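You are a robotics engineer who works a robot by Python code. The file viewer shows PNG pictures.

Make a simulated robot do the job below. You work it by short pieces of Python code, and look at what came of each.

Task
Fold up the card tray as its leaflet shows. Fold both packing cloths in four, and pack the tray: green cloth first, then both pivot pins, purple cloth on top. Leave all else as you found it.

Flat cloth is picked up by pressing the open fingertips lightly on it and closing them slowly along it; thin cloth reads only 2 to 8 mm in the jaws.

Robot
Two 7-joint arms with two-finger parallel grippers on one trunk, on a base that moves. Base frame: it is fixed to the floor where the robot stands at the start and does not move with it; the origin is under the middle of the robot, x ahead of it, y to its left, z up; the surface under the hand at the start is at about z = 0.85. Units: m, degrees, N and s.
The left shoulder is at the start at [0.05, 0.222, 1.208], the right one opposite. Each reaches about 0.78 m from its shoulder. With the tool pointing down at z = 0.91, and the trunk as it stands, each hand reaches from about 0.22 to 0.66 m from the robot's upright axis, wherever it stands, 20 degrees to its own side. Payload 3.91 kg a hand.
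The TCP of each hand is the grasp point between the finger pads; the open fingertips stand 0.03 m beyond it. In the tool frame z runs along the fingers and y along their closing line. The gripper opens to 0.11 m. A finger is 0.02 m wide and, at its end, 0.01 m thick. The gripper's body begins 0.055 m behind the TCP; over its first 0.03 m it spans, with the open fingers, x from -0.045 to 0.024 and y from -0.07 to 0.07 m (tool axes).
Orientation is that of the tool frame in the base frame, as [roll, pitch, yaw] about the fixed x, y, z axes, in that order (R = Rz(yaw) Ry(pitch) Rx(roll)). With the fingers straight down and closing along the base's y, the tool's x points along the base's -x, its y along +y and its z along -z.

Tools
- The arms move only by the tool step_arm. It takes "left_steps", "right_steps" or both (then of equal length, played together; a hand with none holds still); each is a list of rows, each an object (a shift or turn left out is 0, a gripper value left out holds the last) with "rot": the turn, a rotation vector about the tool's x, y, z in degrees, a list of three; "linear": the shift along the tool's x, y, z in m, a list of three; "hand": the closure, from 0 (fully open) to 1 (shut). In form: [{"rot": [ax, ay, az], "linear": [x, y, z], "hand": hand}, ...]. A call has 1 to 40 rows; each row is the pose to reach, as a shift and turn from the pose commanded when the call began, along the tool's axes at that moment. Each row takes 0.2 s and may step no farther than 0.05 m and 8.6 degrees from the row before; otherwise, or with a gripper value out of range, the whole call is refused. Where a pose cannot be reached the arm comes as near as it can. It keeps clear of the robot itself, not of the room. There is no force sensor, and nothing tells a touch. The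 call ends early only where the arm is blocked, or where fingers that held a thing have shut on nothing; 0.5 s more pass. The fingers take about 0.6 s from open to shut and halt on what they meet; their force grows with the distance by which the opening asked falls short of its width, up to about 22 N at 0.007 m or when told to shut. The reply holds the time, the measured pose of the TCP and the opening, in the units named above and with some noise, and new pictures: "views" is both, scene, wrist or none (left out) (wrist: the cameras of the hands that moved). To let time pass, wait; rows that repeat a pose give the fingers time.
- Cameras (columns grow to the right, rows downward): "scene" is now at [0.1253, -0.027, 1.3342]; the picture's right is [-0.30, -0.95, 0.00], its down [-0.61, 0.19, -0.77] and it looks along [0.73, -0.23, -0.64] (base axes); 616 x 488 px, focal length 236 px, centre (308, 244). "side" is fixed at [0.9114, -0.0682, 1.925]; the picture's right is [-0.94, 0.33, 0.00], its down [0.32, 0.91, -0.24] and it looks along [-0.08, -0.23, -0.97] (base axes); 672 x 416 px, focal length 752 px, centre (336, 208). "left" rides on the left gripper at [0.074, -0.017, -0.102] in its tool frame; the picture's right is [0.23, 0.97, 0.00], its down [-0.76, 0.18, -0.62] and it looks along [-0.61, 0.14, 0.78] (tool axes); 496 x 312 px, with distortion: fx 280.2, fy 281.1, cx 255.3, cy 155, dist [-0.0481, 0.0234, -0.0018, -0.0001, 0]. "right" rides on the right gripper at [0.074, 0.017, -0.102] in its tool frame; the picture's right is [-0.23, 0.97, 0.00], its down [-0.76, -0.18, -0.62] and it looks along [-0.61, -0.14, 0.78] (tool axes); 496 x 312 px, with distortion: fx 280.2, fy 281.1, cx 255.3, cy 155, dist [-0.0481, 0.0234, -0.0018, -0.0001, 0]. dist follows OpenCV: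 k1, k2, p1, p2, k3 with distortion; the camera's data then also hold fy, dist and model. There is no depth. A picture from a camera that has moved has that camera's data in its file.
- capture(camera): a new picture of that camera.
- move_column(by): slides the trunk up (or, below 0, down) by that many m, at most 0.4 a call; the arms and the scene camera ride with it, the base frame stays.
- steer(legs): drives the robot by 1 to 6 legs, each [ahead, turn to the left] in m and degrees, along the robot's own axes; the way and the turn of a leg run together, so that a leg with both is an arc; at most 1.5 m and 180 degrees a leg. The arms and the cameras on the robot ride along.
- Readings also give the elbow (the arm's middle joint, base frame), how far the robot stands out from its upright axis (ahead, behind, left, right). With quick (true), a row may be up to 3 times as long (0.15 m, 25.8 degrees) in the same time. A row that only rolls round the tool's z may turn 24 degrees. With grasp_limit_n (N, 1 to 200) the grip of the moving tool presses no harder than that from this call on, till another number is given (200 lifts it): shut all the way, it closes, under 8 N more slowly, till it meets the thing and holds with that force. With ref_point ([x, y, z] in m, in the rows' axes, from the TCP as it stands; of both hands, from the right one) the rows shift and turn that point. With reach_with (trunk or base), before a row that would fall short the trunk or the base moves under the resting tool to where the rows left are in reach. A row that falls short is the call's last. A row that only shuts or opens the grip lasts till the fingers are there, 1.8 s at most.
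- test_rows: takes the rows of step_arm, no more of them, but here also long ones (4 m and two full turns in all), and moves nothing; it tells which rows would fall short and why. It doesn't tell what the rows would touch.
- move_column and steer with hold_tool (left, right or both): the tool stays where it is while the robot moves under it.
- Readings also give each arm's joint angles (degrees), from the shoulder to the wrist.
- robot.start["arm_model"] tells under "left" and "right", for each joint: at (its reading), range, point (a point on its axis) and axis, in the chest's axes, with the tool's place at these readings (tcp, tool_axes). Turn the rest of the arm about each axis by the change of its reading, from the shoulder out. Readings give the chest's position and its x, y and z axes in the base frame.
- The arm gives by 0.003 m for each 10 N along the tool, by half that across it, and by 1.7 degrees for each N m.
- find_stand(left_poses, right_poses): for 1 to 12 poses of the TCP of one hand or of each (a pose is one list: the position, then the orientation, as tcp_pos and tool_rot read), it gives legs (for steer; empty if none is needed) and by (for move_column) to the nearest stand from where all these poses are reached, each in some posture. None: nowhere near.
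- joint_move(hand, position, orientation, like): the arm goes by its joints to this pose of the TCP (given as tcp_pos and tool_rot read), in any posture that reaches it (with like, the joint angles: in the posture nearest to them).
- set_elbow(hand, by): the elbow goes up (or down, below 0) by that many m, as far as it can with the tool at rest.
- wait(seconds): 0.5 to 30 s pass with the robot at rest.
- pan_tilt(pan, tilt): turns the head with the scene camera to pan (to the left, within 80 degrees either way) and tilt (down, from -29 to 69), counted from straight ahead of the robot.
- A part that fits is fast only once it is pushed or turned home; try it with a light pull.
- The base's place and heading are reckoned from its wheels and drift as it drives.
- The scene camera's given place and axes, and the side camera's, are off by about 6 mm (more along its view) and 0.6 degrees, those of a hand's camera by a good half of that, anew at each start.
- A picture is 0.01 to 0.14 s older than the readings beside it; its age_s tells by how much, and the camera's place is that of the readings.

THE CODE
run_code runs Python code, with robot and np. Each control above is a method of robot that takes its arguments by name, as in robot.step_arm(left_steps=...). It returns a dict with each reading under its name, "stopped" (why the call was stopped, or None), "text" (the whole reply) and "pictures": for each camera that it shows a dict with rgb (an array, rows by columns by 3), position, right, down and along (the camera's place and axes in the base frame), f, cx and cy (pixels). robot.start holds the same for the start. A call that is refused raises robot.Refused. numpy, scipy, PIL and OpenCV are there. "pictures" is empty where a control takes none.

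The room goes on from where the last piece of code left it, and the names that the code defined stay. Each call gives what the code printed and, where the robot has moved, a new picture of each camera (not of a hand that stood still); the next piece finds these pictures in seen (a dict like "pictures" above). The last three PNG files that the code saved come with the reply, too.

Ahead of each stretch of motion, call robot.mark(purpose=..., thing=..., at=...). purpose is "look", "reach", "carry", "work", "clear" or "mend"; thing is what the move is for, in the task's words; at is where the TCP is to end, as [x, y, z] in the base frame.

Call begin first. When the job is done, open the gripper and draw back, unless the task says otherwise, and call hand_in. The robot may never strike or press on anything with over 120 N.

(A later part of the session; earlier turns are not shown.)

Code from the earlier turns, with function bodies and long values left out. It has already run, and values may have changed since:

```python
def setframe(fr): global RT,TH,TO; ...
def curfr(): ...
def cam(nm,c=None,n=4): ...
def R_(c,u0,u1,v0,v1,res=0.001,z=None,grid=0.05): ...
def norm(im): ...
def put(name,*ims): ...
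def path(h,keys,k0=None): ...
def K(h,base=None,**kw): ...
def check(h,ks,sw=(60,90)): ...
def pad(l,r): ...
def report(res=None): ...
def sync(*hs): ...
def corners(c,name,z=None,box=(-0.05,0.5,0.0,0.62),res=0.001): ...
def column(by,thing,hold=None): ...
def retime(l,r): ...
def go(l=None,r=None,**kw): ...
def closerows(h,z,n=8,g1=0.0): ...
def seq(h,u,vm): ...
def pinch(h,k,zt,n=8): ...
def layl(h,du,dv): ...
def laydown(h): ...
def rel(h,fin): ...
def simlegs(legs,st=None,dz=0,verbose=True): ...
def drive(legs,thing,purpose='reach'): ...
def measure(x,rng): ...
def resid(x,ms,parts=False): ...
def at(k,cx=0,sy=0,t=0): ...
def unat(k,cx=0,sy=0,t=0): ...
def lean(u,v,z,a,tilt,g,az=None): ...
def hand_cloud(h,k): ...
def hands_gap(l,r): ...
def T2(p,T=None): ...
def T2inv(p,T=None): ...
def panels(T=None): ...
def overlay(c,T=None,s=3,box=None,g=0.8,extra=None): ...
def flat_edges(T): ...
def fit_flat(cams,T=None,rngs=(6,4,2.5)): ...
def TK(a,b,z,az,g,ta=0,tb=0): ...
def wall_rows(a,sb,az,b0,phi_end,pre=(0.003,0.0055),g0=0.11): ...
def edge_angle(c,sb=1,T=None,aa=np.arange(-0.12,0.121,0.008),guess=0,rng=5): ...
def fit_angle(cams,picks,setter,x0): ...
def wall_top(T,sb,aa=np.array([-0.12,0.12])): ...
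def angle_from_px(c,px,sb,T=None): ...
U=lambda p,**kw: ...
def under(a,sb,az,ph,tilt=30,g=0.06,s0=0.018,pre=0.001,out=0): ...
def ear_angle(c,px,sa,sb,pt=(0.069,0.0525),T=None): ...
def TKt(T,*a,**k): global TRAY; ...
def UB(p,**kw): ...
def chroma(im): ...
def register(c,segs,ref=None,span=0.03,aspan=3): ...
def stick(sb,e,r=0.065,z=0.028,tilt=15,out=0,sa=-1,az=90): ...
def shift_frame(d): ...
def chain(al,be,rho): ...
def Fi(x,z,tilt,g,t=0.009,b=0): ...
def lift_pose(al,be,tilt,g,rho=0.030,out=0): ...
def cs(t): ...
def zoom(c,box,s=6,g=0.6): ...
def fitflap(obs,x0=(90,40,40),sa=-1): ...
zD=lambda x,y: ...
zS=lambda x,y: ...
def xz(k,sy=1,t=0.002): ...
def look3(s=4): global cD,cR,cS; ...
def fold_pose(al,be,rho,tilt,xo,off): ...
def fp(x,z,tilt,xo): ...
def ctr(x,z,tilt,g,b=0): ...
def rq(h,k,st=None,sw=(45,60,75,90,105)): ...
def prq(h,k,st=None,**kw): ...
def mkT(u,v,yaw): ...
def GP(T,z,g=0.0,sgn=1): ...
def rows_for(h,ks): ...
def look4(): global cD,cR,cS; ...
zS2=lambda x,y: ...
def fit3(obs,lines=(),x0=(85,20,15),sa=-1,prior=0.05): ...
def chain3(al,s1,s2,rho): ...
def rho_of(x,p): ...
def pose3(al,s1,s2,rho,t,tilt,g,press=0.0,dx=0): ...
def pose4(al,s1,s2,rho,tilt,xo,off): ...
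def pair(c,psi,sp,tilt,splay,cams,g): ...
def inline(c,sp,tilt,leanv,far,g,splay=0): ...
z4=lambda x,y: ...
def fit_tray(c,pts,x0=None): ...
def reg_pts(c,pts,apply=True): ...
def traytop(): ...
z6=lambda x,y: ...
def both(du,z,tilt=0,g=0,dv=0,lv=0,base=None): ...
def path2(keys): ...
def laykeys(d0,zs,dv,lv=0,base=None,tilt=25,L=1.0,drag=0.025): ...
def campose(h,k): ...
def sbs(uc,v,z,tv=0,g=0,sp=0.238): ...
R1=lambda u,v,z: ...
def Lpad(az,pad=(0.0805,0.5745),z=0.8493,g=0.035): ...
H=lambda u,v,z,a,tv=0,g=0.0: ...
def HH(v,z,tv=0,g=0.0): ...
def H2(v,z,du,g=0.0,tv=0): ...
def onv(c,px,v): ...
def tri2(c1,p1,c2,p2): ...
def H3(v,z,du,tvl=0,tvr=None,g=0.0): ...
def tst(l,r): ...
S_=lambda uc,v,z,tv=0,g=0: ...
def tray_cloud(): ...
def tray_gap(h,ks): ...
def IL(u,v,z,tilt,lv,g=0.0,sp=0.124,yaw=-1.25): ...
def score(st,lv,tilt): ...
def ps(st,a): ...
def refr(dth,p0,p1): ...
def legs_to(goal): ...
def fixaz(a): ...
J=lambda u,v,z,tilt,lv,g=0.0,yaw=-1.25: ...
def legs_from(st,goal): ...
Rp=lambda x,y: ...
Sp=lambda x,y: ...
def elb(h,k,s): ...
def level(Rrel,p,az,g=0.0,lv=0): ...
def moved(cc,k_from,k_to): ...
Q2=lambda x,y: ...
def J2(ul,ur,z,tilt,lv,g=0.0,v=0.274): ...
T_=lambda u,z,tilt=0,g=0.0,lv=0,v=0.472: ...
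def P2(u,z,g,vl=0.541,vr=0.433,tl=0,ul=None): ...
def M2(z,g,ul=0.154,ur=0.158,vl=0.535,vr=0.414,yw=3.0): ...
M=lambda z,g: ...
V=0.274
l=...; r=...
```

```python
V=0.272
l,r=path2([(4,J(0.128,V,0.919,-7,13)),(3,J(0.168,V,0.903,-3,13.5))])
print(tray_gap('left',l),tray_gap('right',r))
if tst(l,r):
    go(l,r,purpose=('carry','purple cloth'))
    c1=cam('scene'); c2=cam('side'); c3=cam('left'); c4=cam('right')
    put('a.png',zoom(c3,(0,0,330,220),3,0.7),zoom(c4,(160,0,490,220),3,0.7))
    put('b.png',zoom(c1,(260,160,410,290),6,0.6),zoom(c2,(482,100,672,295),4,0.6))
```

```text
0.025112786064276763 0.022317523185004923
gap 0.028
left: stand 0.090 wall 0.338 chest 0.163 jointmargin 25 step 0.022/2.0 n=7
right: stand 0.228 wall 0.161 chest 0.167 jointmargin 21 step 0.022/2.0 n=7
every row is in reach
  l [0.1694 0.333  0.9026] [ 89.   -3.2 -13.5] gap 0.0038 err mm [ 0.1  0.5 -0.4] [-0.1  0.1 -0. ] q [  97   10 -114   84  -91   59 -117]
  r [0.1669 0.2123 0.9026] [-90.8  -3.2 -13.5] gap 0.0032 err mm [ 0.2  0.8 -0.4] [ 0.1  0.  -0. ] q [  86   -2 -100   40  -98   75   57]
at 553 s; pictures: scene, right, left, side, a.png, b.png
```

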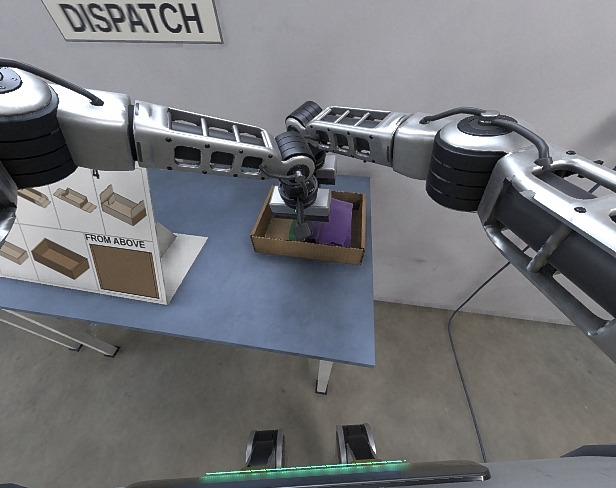

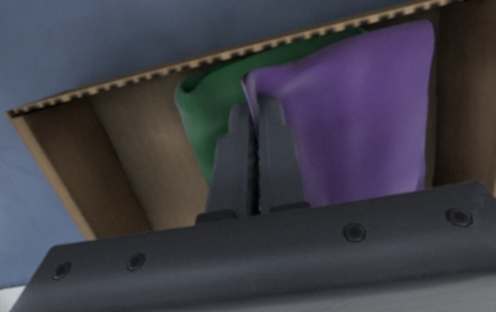

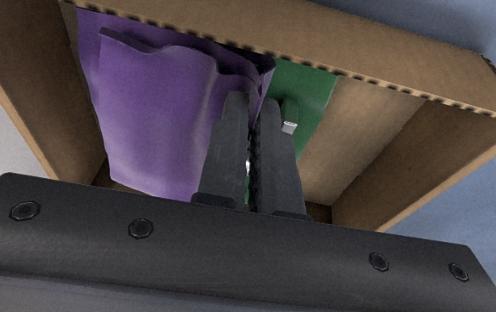

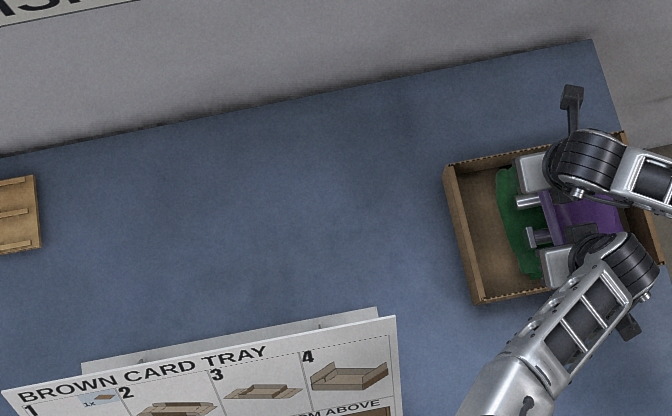

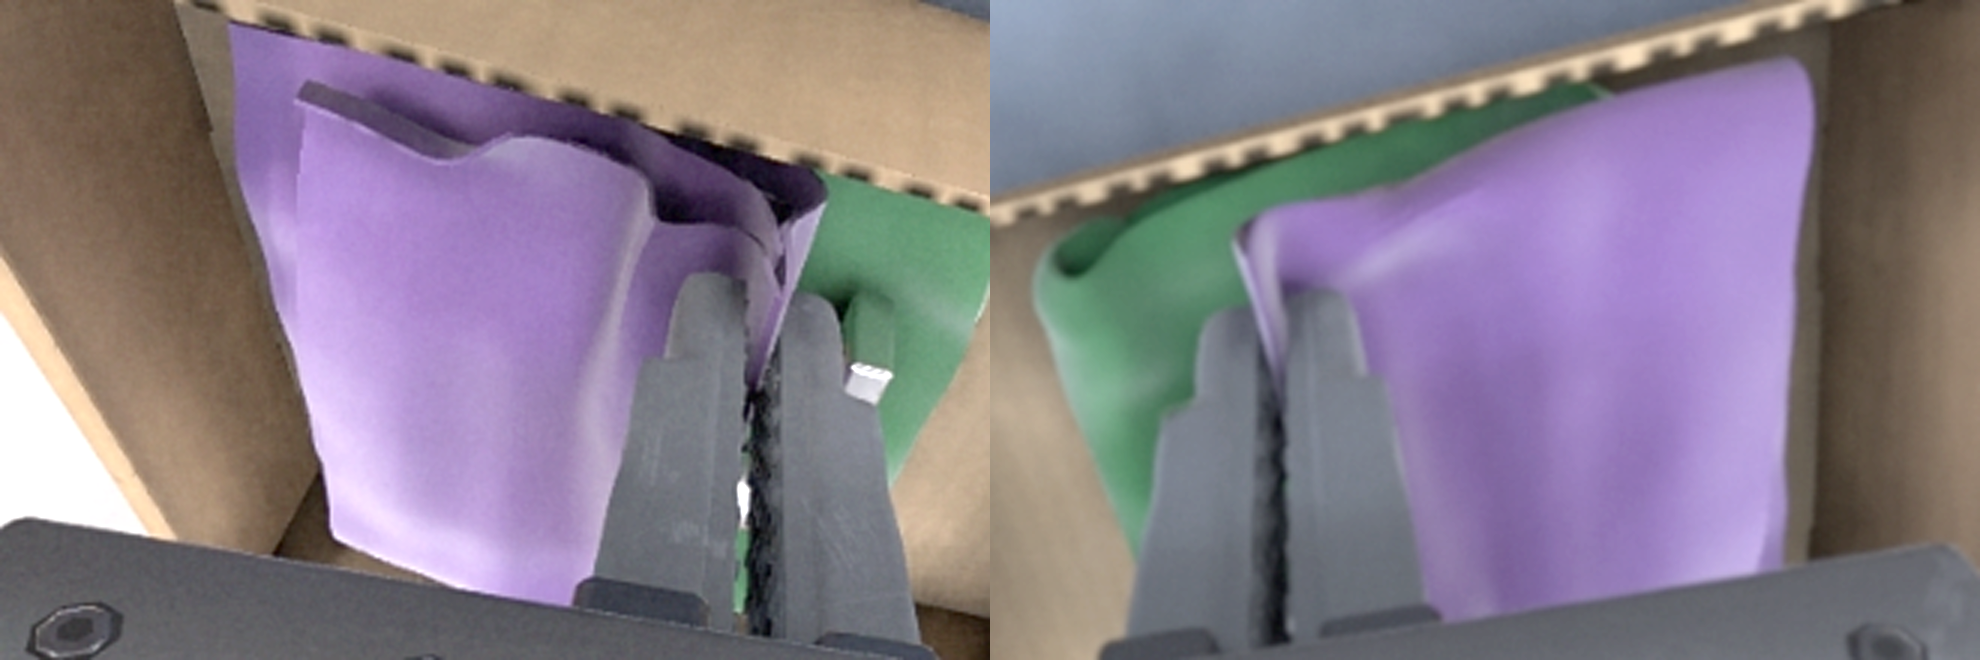

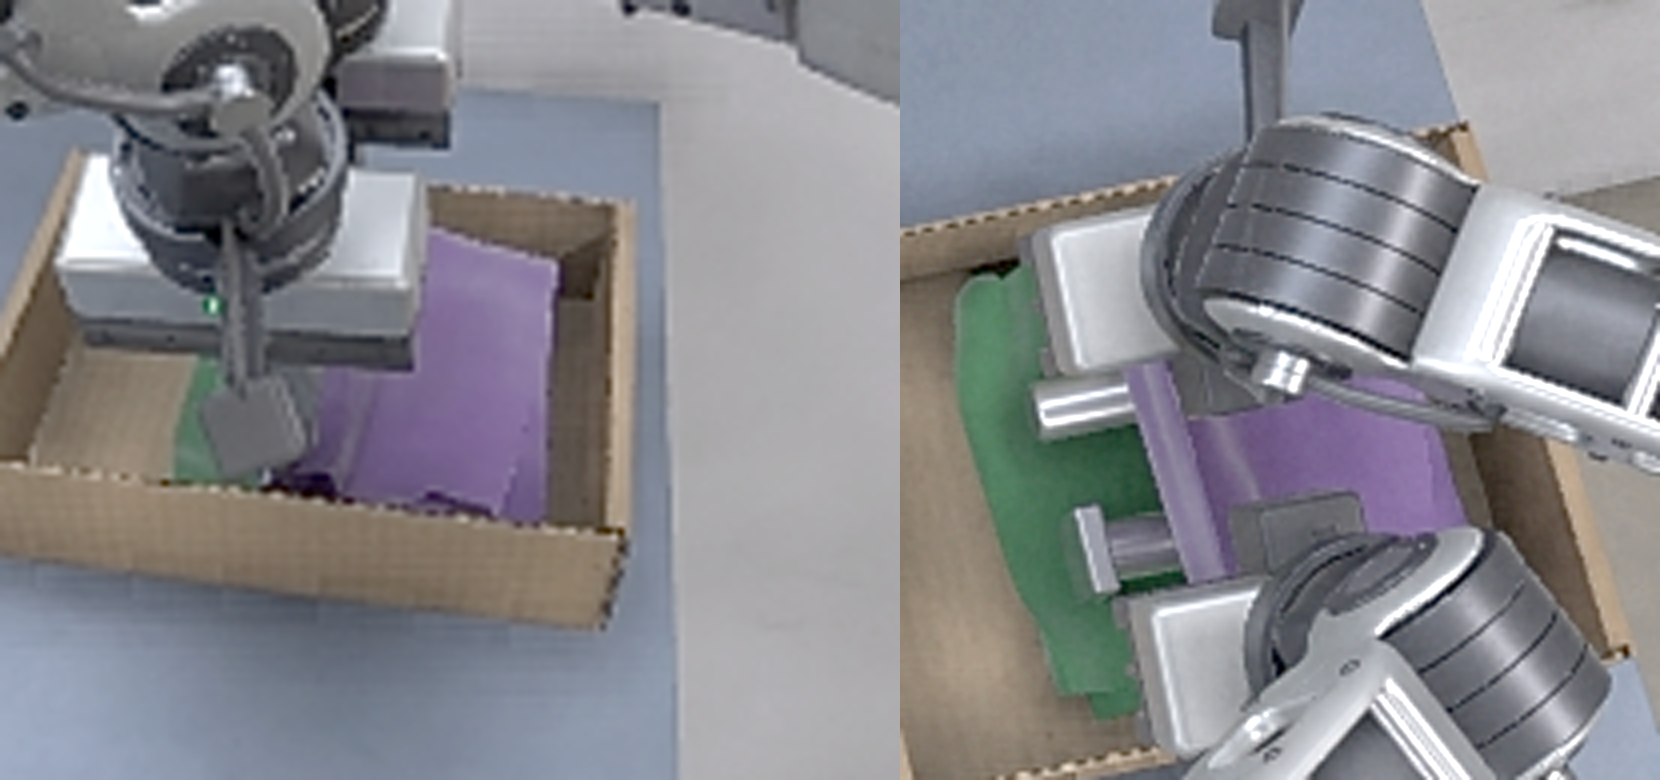

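```python
l,r=path2([(3,J(0.187,V,0.896,0,14))])
go(l,r,purpose=('carry','purple cloth'))
l,r=path2([(3,J(0.205,V,0.896,3,14,0.045)),(2,J(0.223,V,0.907,8,15,0.045)),(3,J(0.210,0.290,0.955,5,13,0.045))])
print(tray_gap('left',l),tray_gap('right',r))
if tst(l,r):
    go(l,r,purpose=('clear','purple cloth'))
    c1=cam('scene'); c2=cam('side'); c3=cam('left'); c4=cam('right')
    put('a.png',zoom(c3,(0,0,400,220),2.4,0.7),zoom(c4,(90,0,490,220),2.4,0.7))
    put('b.png',zoom(c1,(240,160,390,290),6,0.6),zoom(c2,(452,100,672,315),3.628,0.6)[:780])
```

```text
l [0.1884 0.3325 0.8951] [ 88.7  -0.3 -13.9] gap 0.0038 err mm [ 0.1  0.  -0.9] [-0.1 -0.   0.1] q [  98   10 -116   84  -93   60 -116]
  r [0.1857 0.2117 0.8957] [-91.2  -0.3 -13.9] gap 0.0032 err mm [-0.   0.1 -0.3] [0.  0.  0.1] q [ 84  -4 -99  37 -98  72  57]
0.021713183295905346 0.02322943457550778
gap 0.027
left: stand 0.086 wall 0.340 chest 0.174 jointmargin 29 step 0.024/2.9 n=8
right: stand 0.185 wall 0.165 chest 0.162 jointmargin 17 step 0.024/2.9 n=8
every row is in reach
  l [0.2107 0.3508 0.9546] [ 87.9   4.6 -13.1] gap 0.0448 err mm [-0.7  0.3 -0.4] [-0.3  0.   0. ] q [ 106   14 -114   91  -89   68 -117]
  r [0.2085 0.2294 0.9548] [-92.    4.8 -13.2] gap 0.0451 err mm [-0.2 -0.1 -0.2] [-0.2  0.1 -0.1] q [ 90   0 -96  48 -95  75  62]
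at 556 s; pictures: scene, right, left, side, a.png, b.png
```

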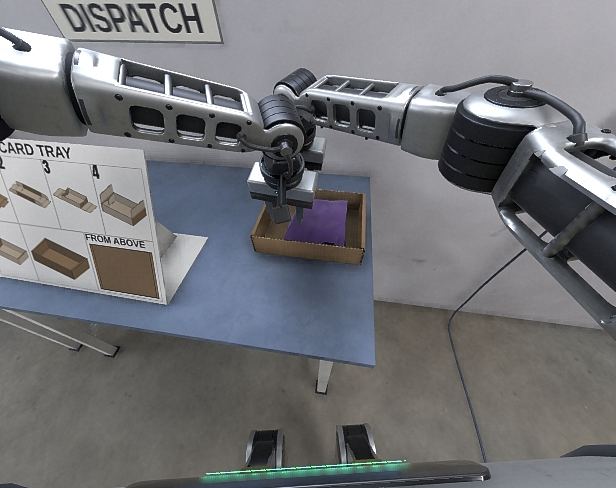

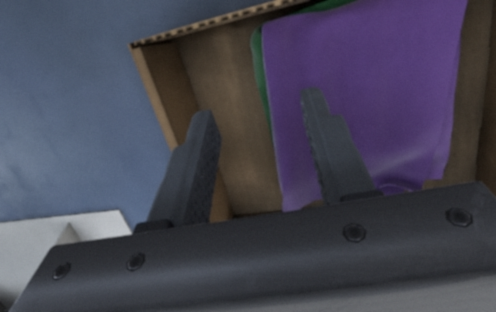

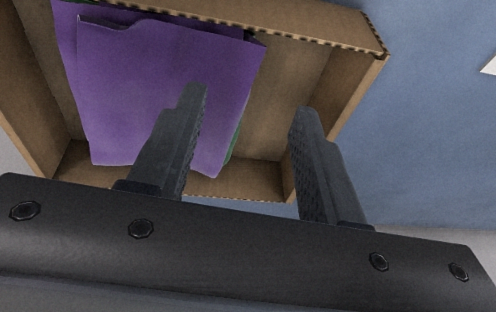

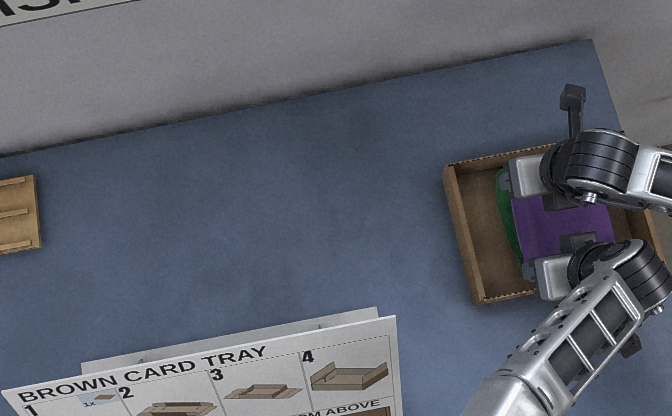

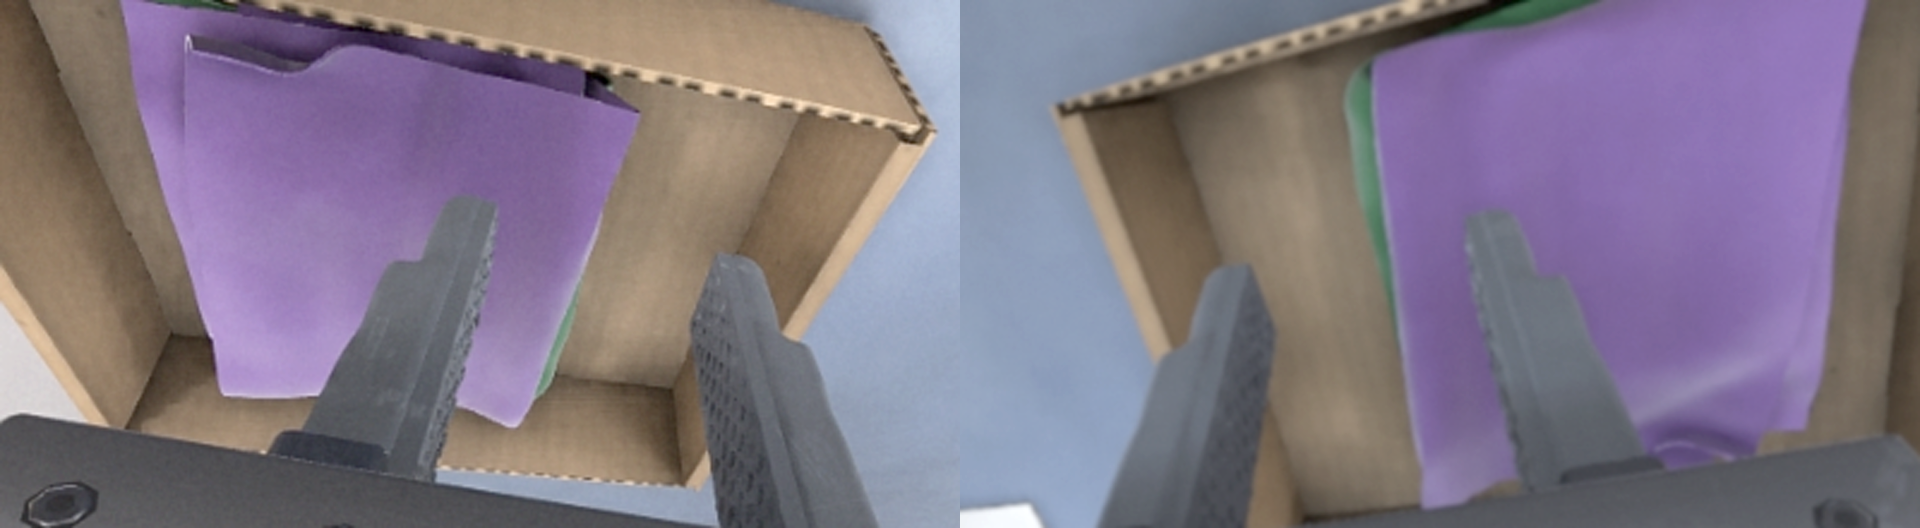

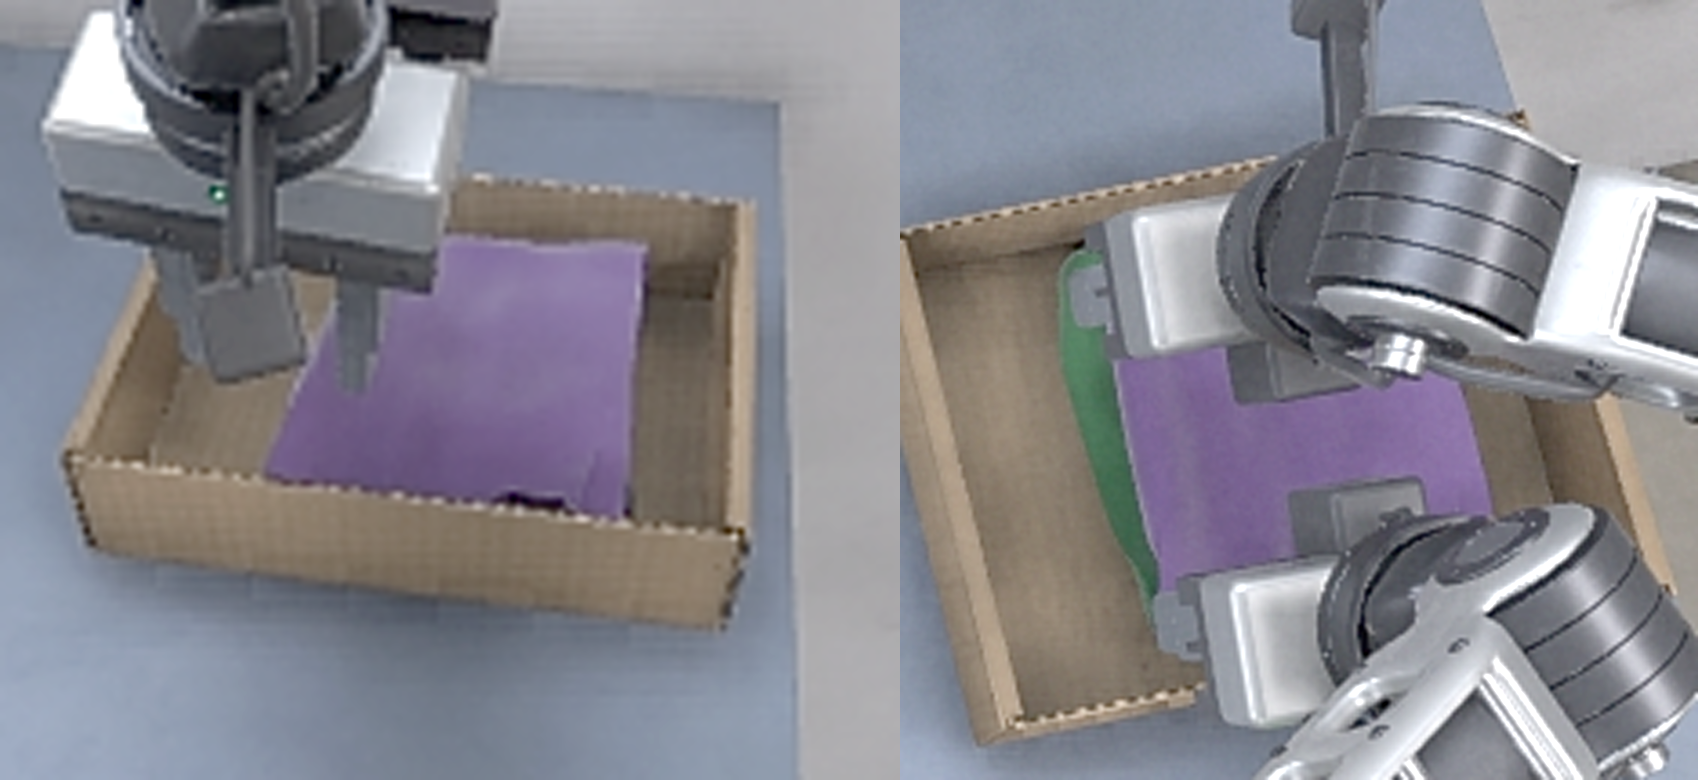

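```python
c3=cam('left',n=8);c1=cam('scene',n=8);c4=cam('right',n=8);c2=cam('side',n=8)
put('a.png',zoom(c3,(30,0,290,110),7,0.6))
put('b.png',zoom(c1,(280,190,360,255),14,0.55))
put('c.png',R_(c3,0.03,0.29,0.16,0.40,0.0003,0.888,0.02),R_(c4,0.03,0.29,0.16,0.40,0.0003,0.888,0.02))
```

```text
at 556 s; pictures: a.png, b.png, c.png
```

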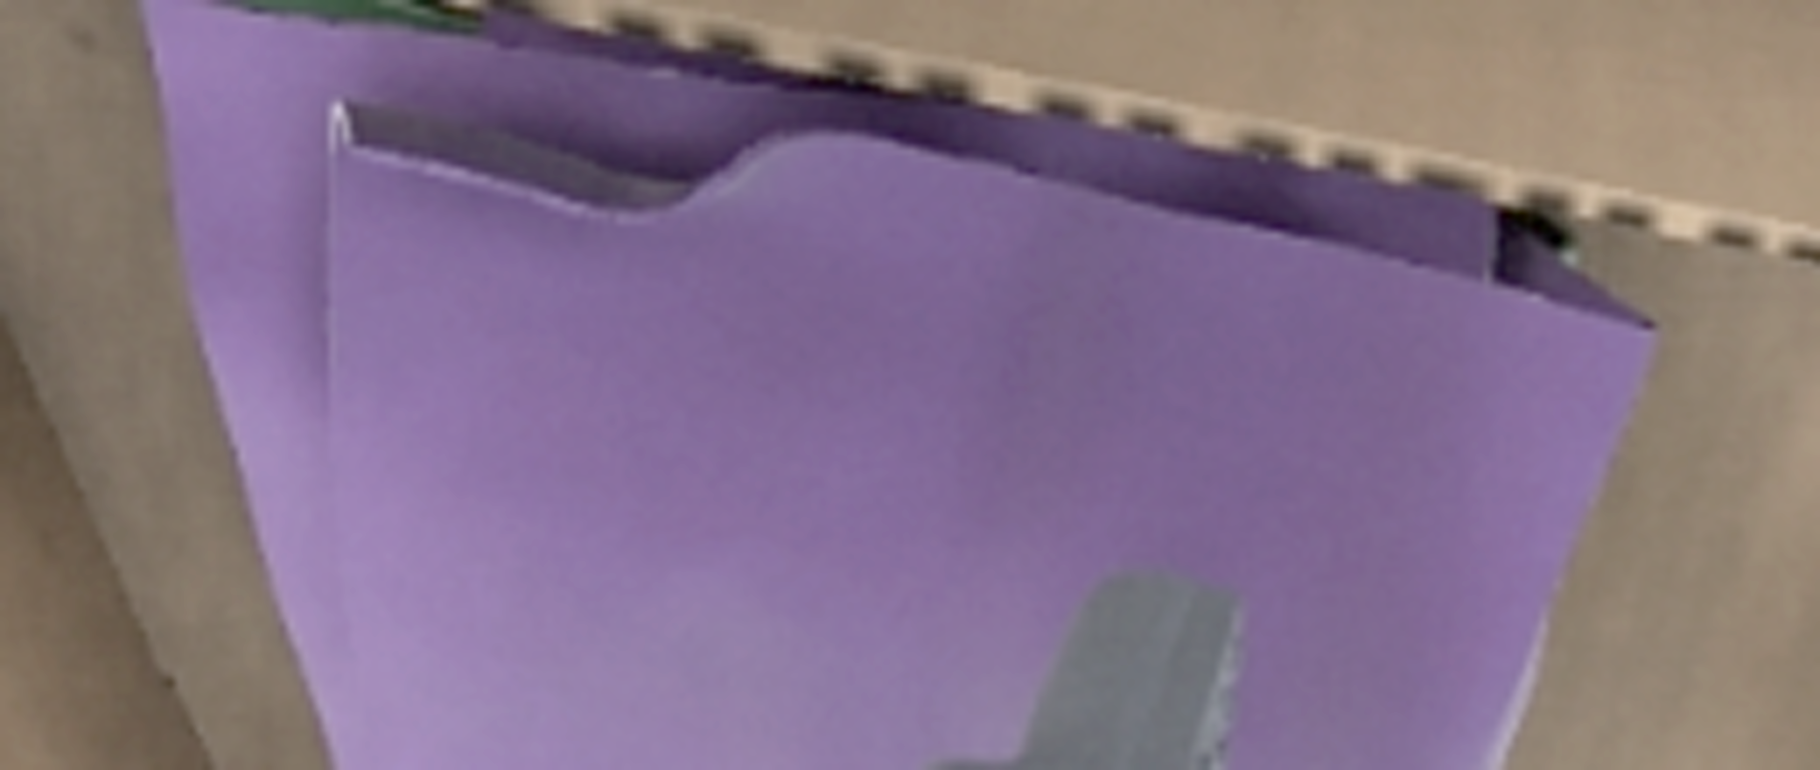

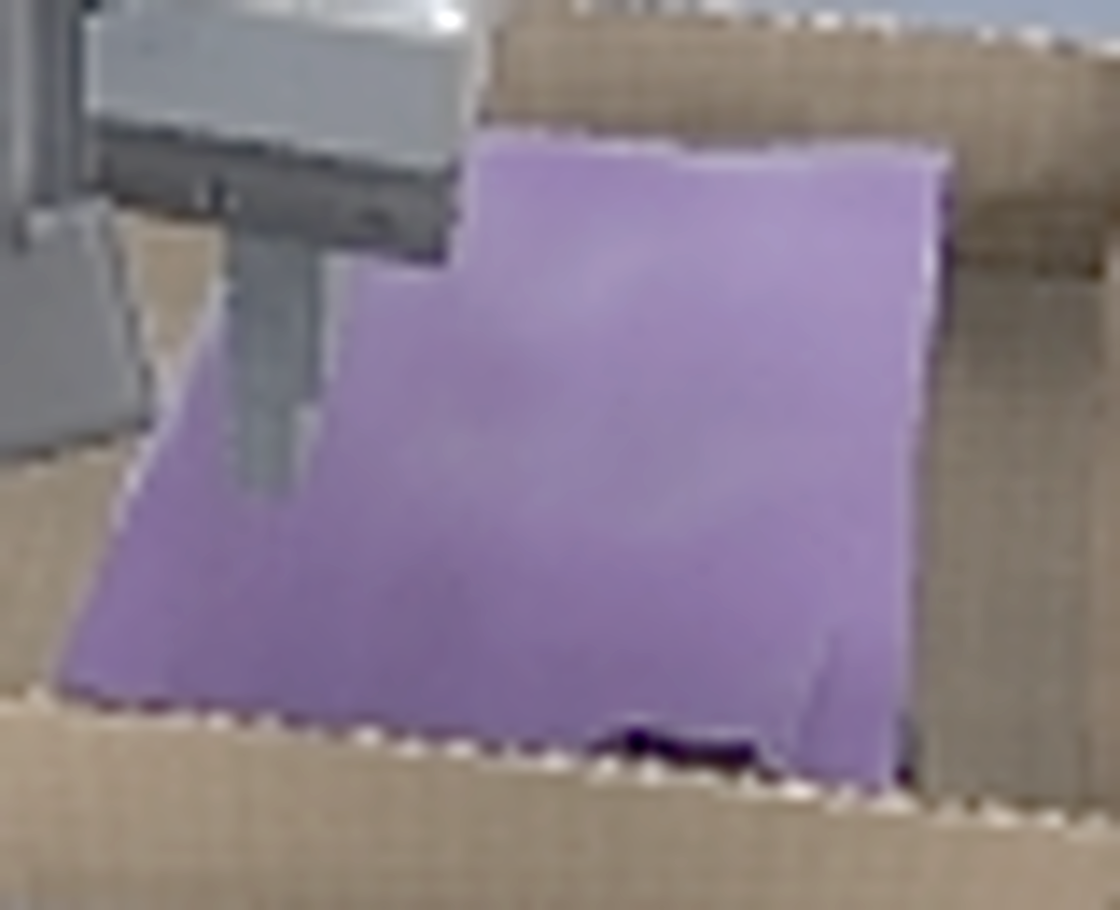

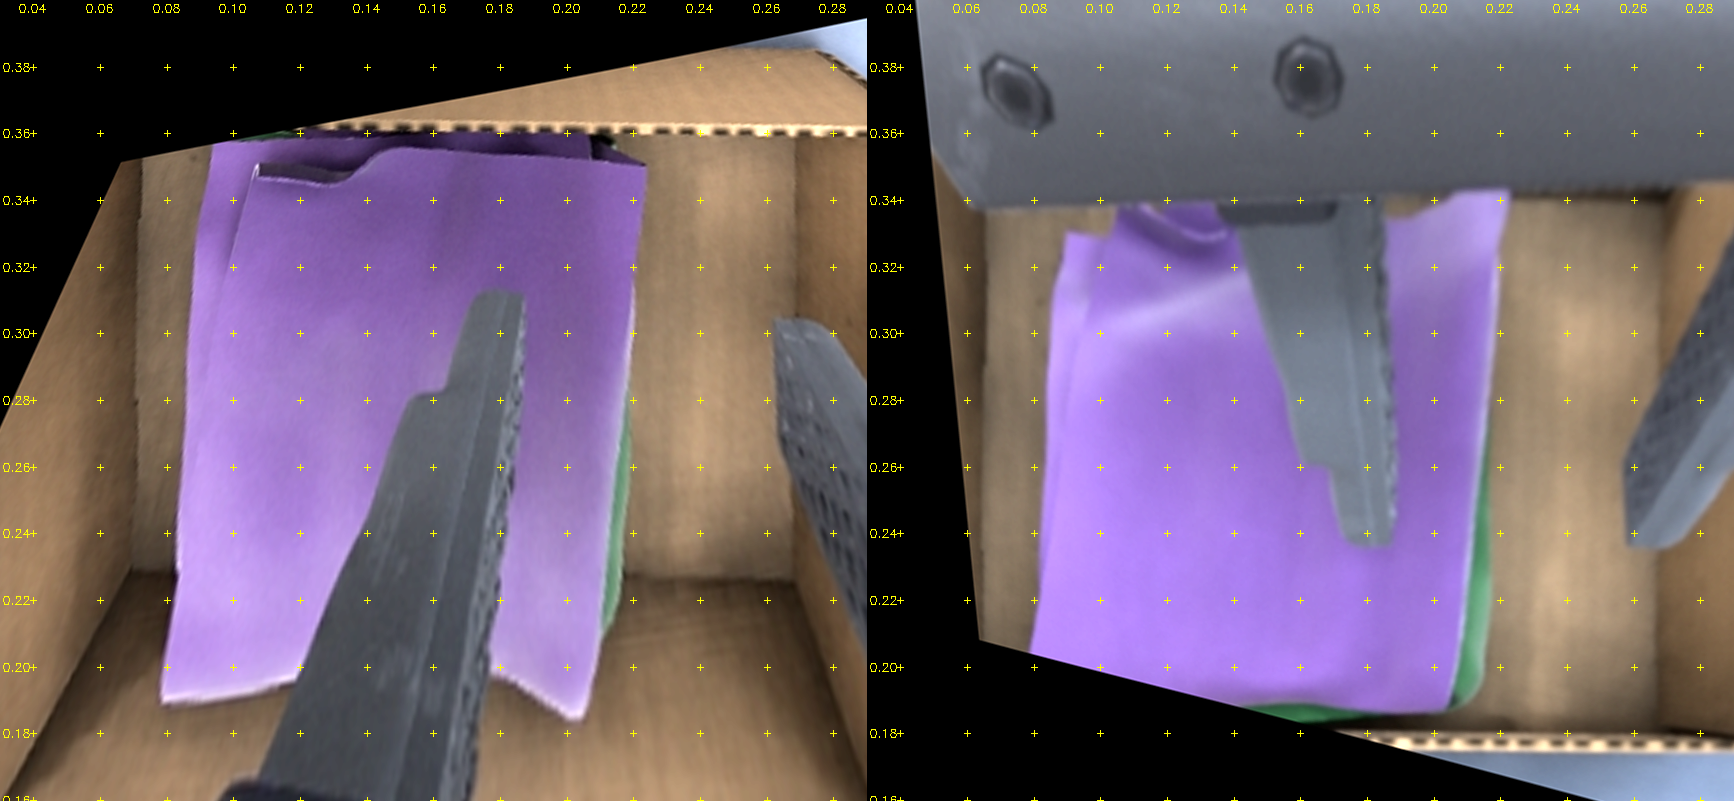

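```python
l=path('left',[(3,H(0.235,0.41,0.995,92,-9,0.07)),(5,H(0.27,0.53,1.03,105,0,0.11))])
r=path('right',[(3,H(0.165,0.26,0.995,-88,-10,0.07)),(3,H(0.06,0.33,1.025,-84,-5,0.10)),(3,H(-0.03,0.43,1.03,-80,0,0.11))])
print(tray_gap('left',l),tray_gap('right',r))
ok=tst(l,r)
```

```text
0.047960439608126265 0.06865110856788159
gap 0.033
left: stand 0.096 wall 0.366 chest 0.105 jointmargin 18 step 0.030/3.8 n=10
right: stand 0.185 wall 0.184 chest 0.174 jointmargin 20 step 0.044/2.8 n=10
every row is in reach
at 556 s; pictures: scene, side
```

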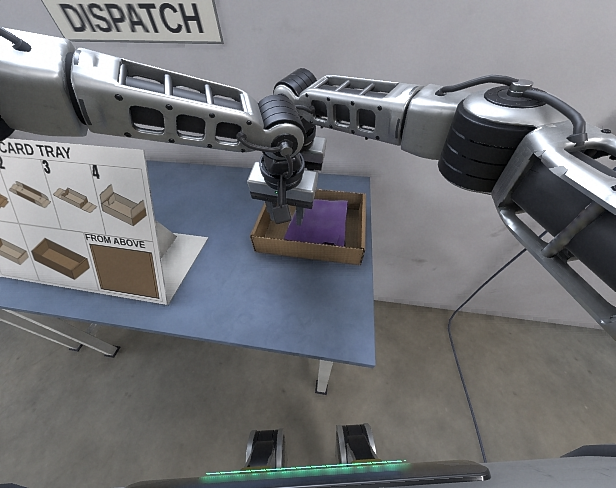

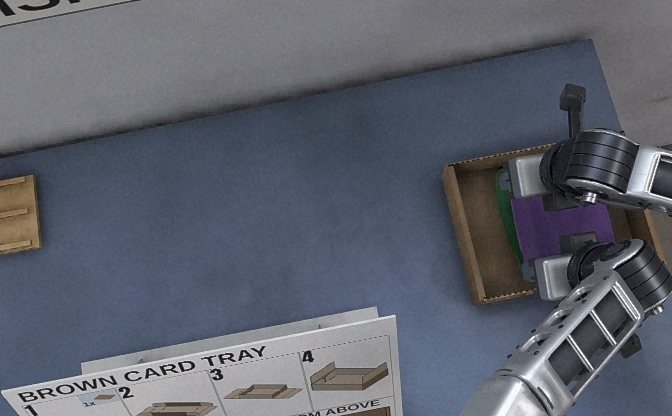

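```python
go(l,r,purpose=('clear','purple cloth'))
c1=cam('scene',n=8); c2=cam('side',n=8); c3=cam('left',n=8); c4=cam('right',n=8)
put('a.png',R_(c2,0,0.34,0.14,0.42,0.0003,0.885,0.02))
put('b.png',zoom(c1,(240,170,390,280),8,0.6))
put('c.png',zoom(c3,(0,60,300,260),3,0.7),zoom(c4,(0,0,300,200),3,0.7))
```

```text
l [0.2695 0.5306 1.0298] [104.8   0.1   0. ] gap 0.1075 err mm [-0.5  0.6 -0.2] [-0.2  0.1  0. ] q [ 120   40 -110  126  -70   78  -96]
  r [-0.0299  0.4302  1.0301] [-80.2  -0.2  -0.1] gap 0.1101 err mm [0.1 0.2 0.1] [-0.2 -0.2 -0.1] q [102  53 -91 121 -80  94  70]
at 558 s; pictures: scene, right, left, side, a.png, b.png, c.png
```

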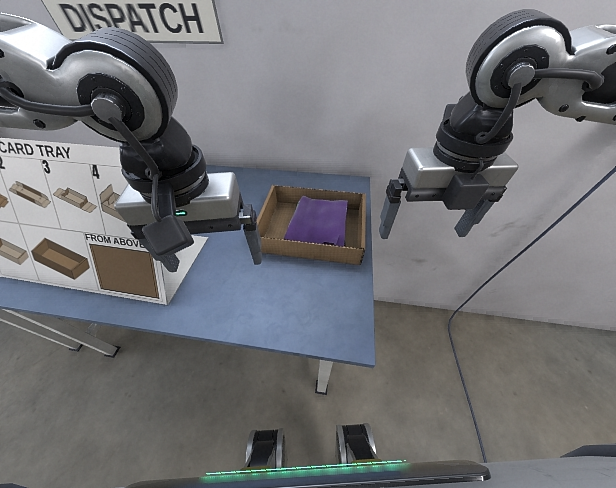

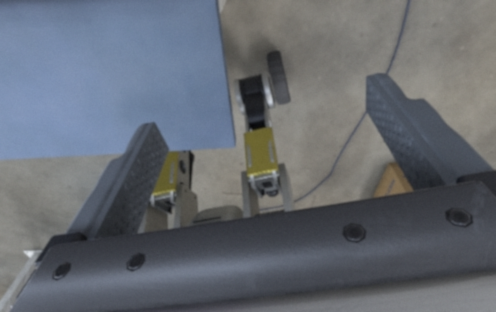

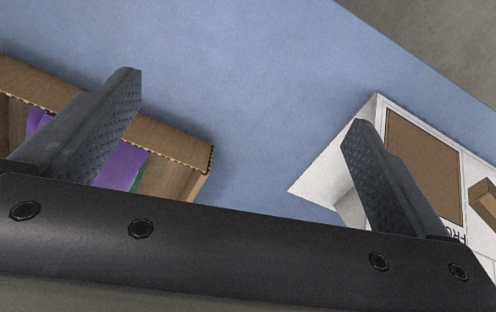

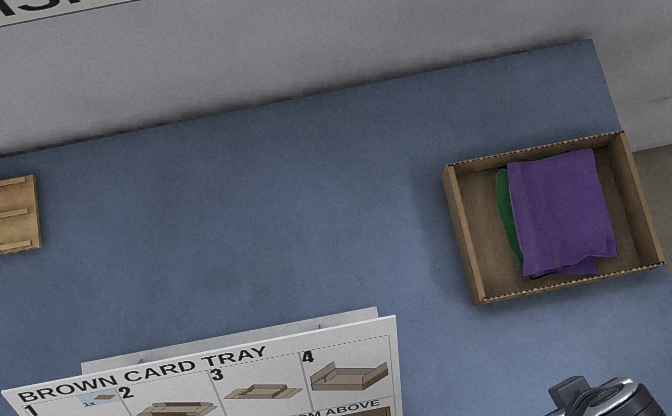

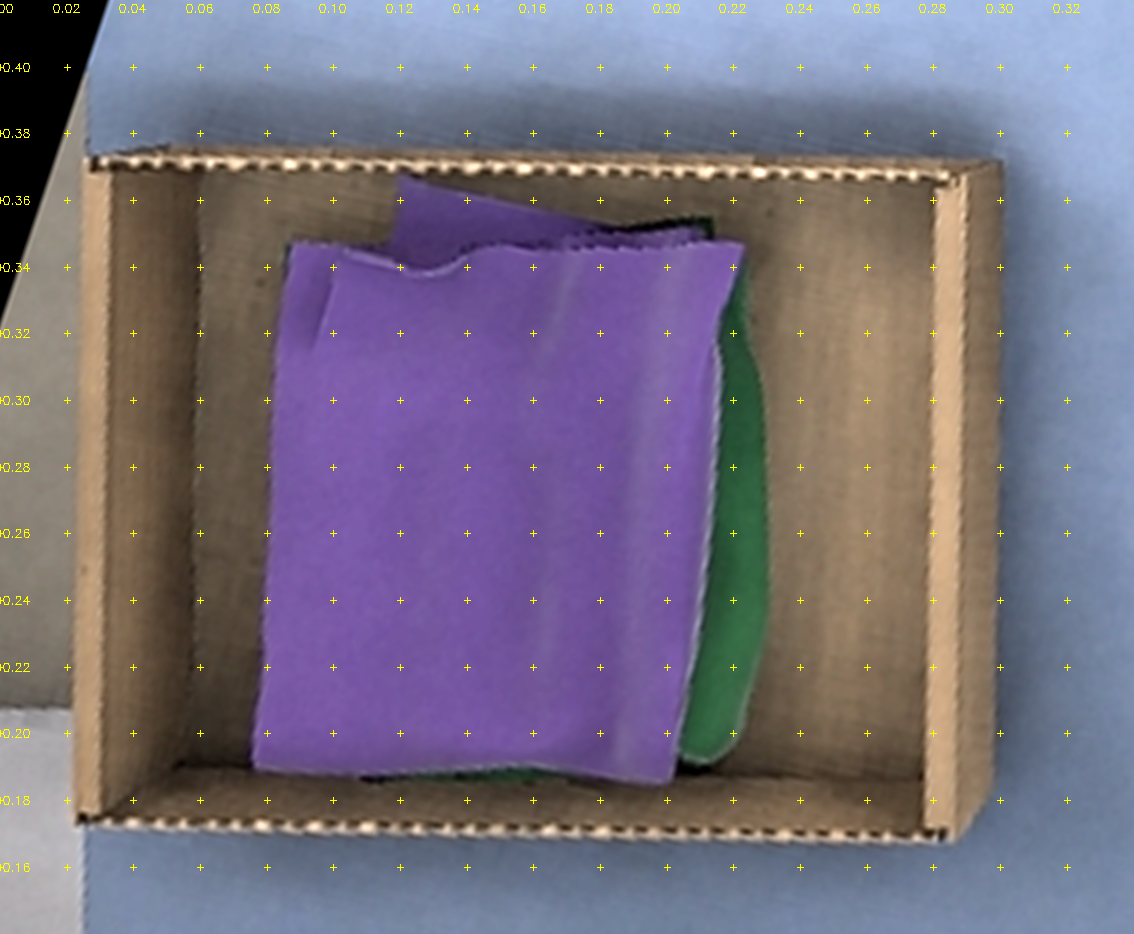

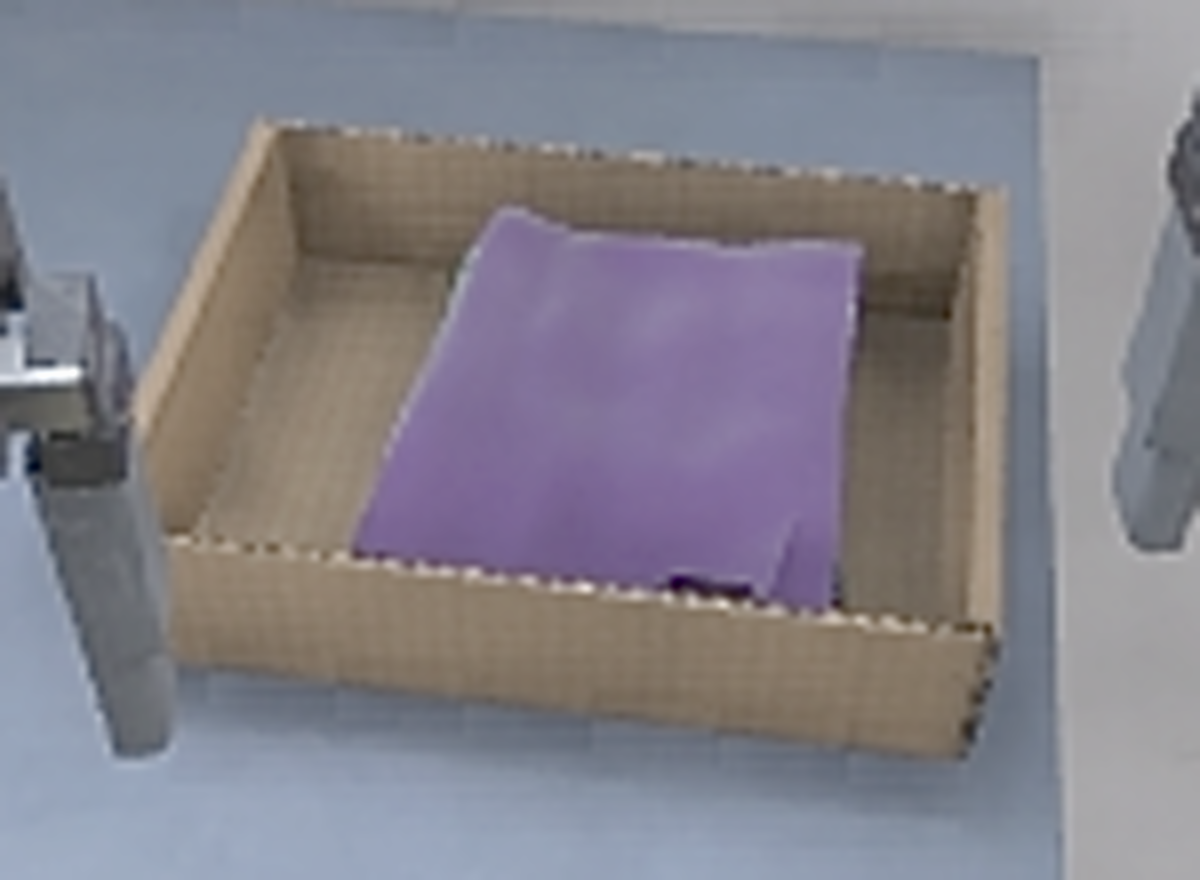

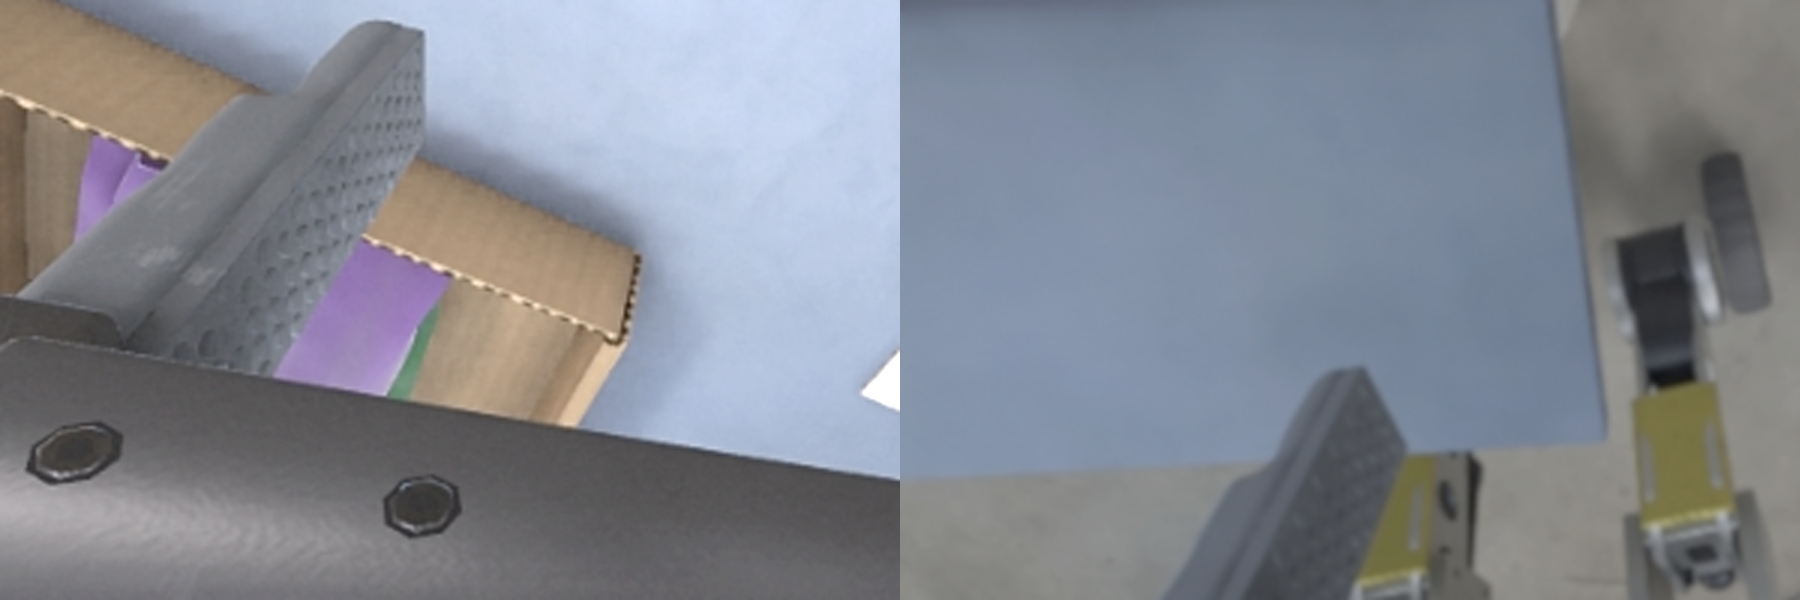

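Request:
hand_in()

```text
Handed in.
```

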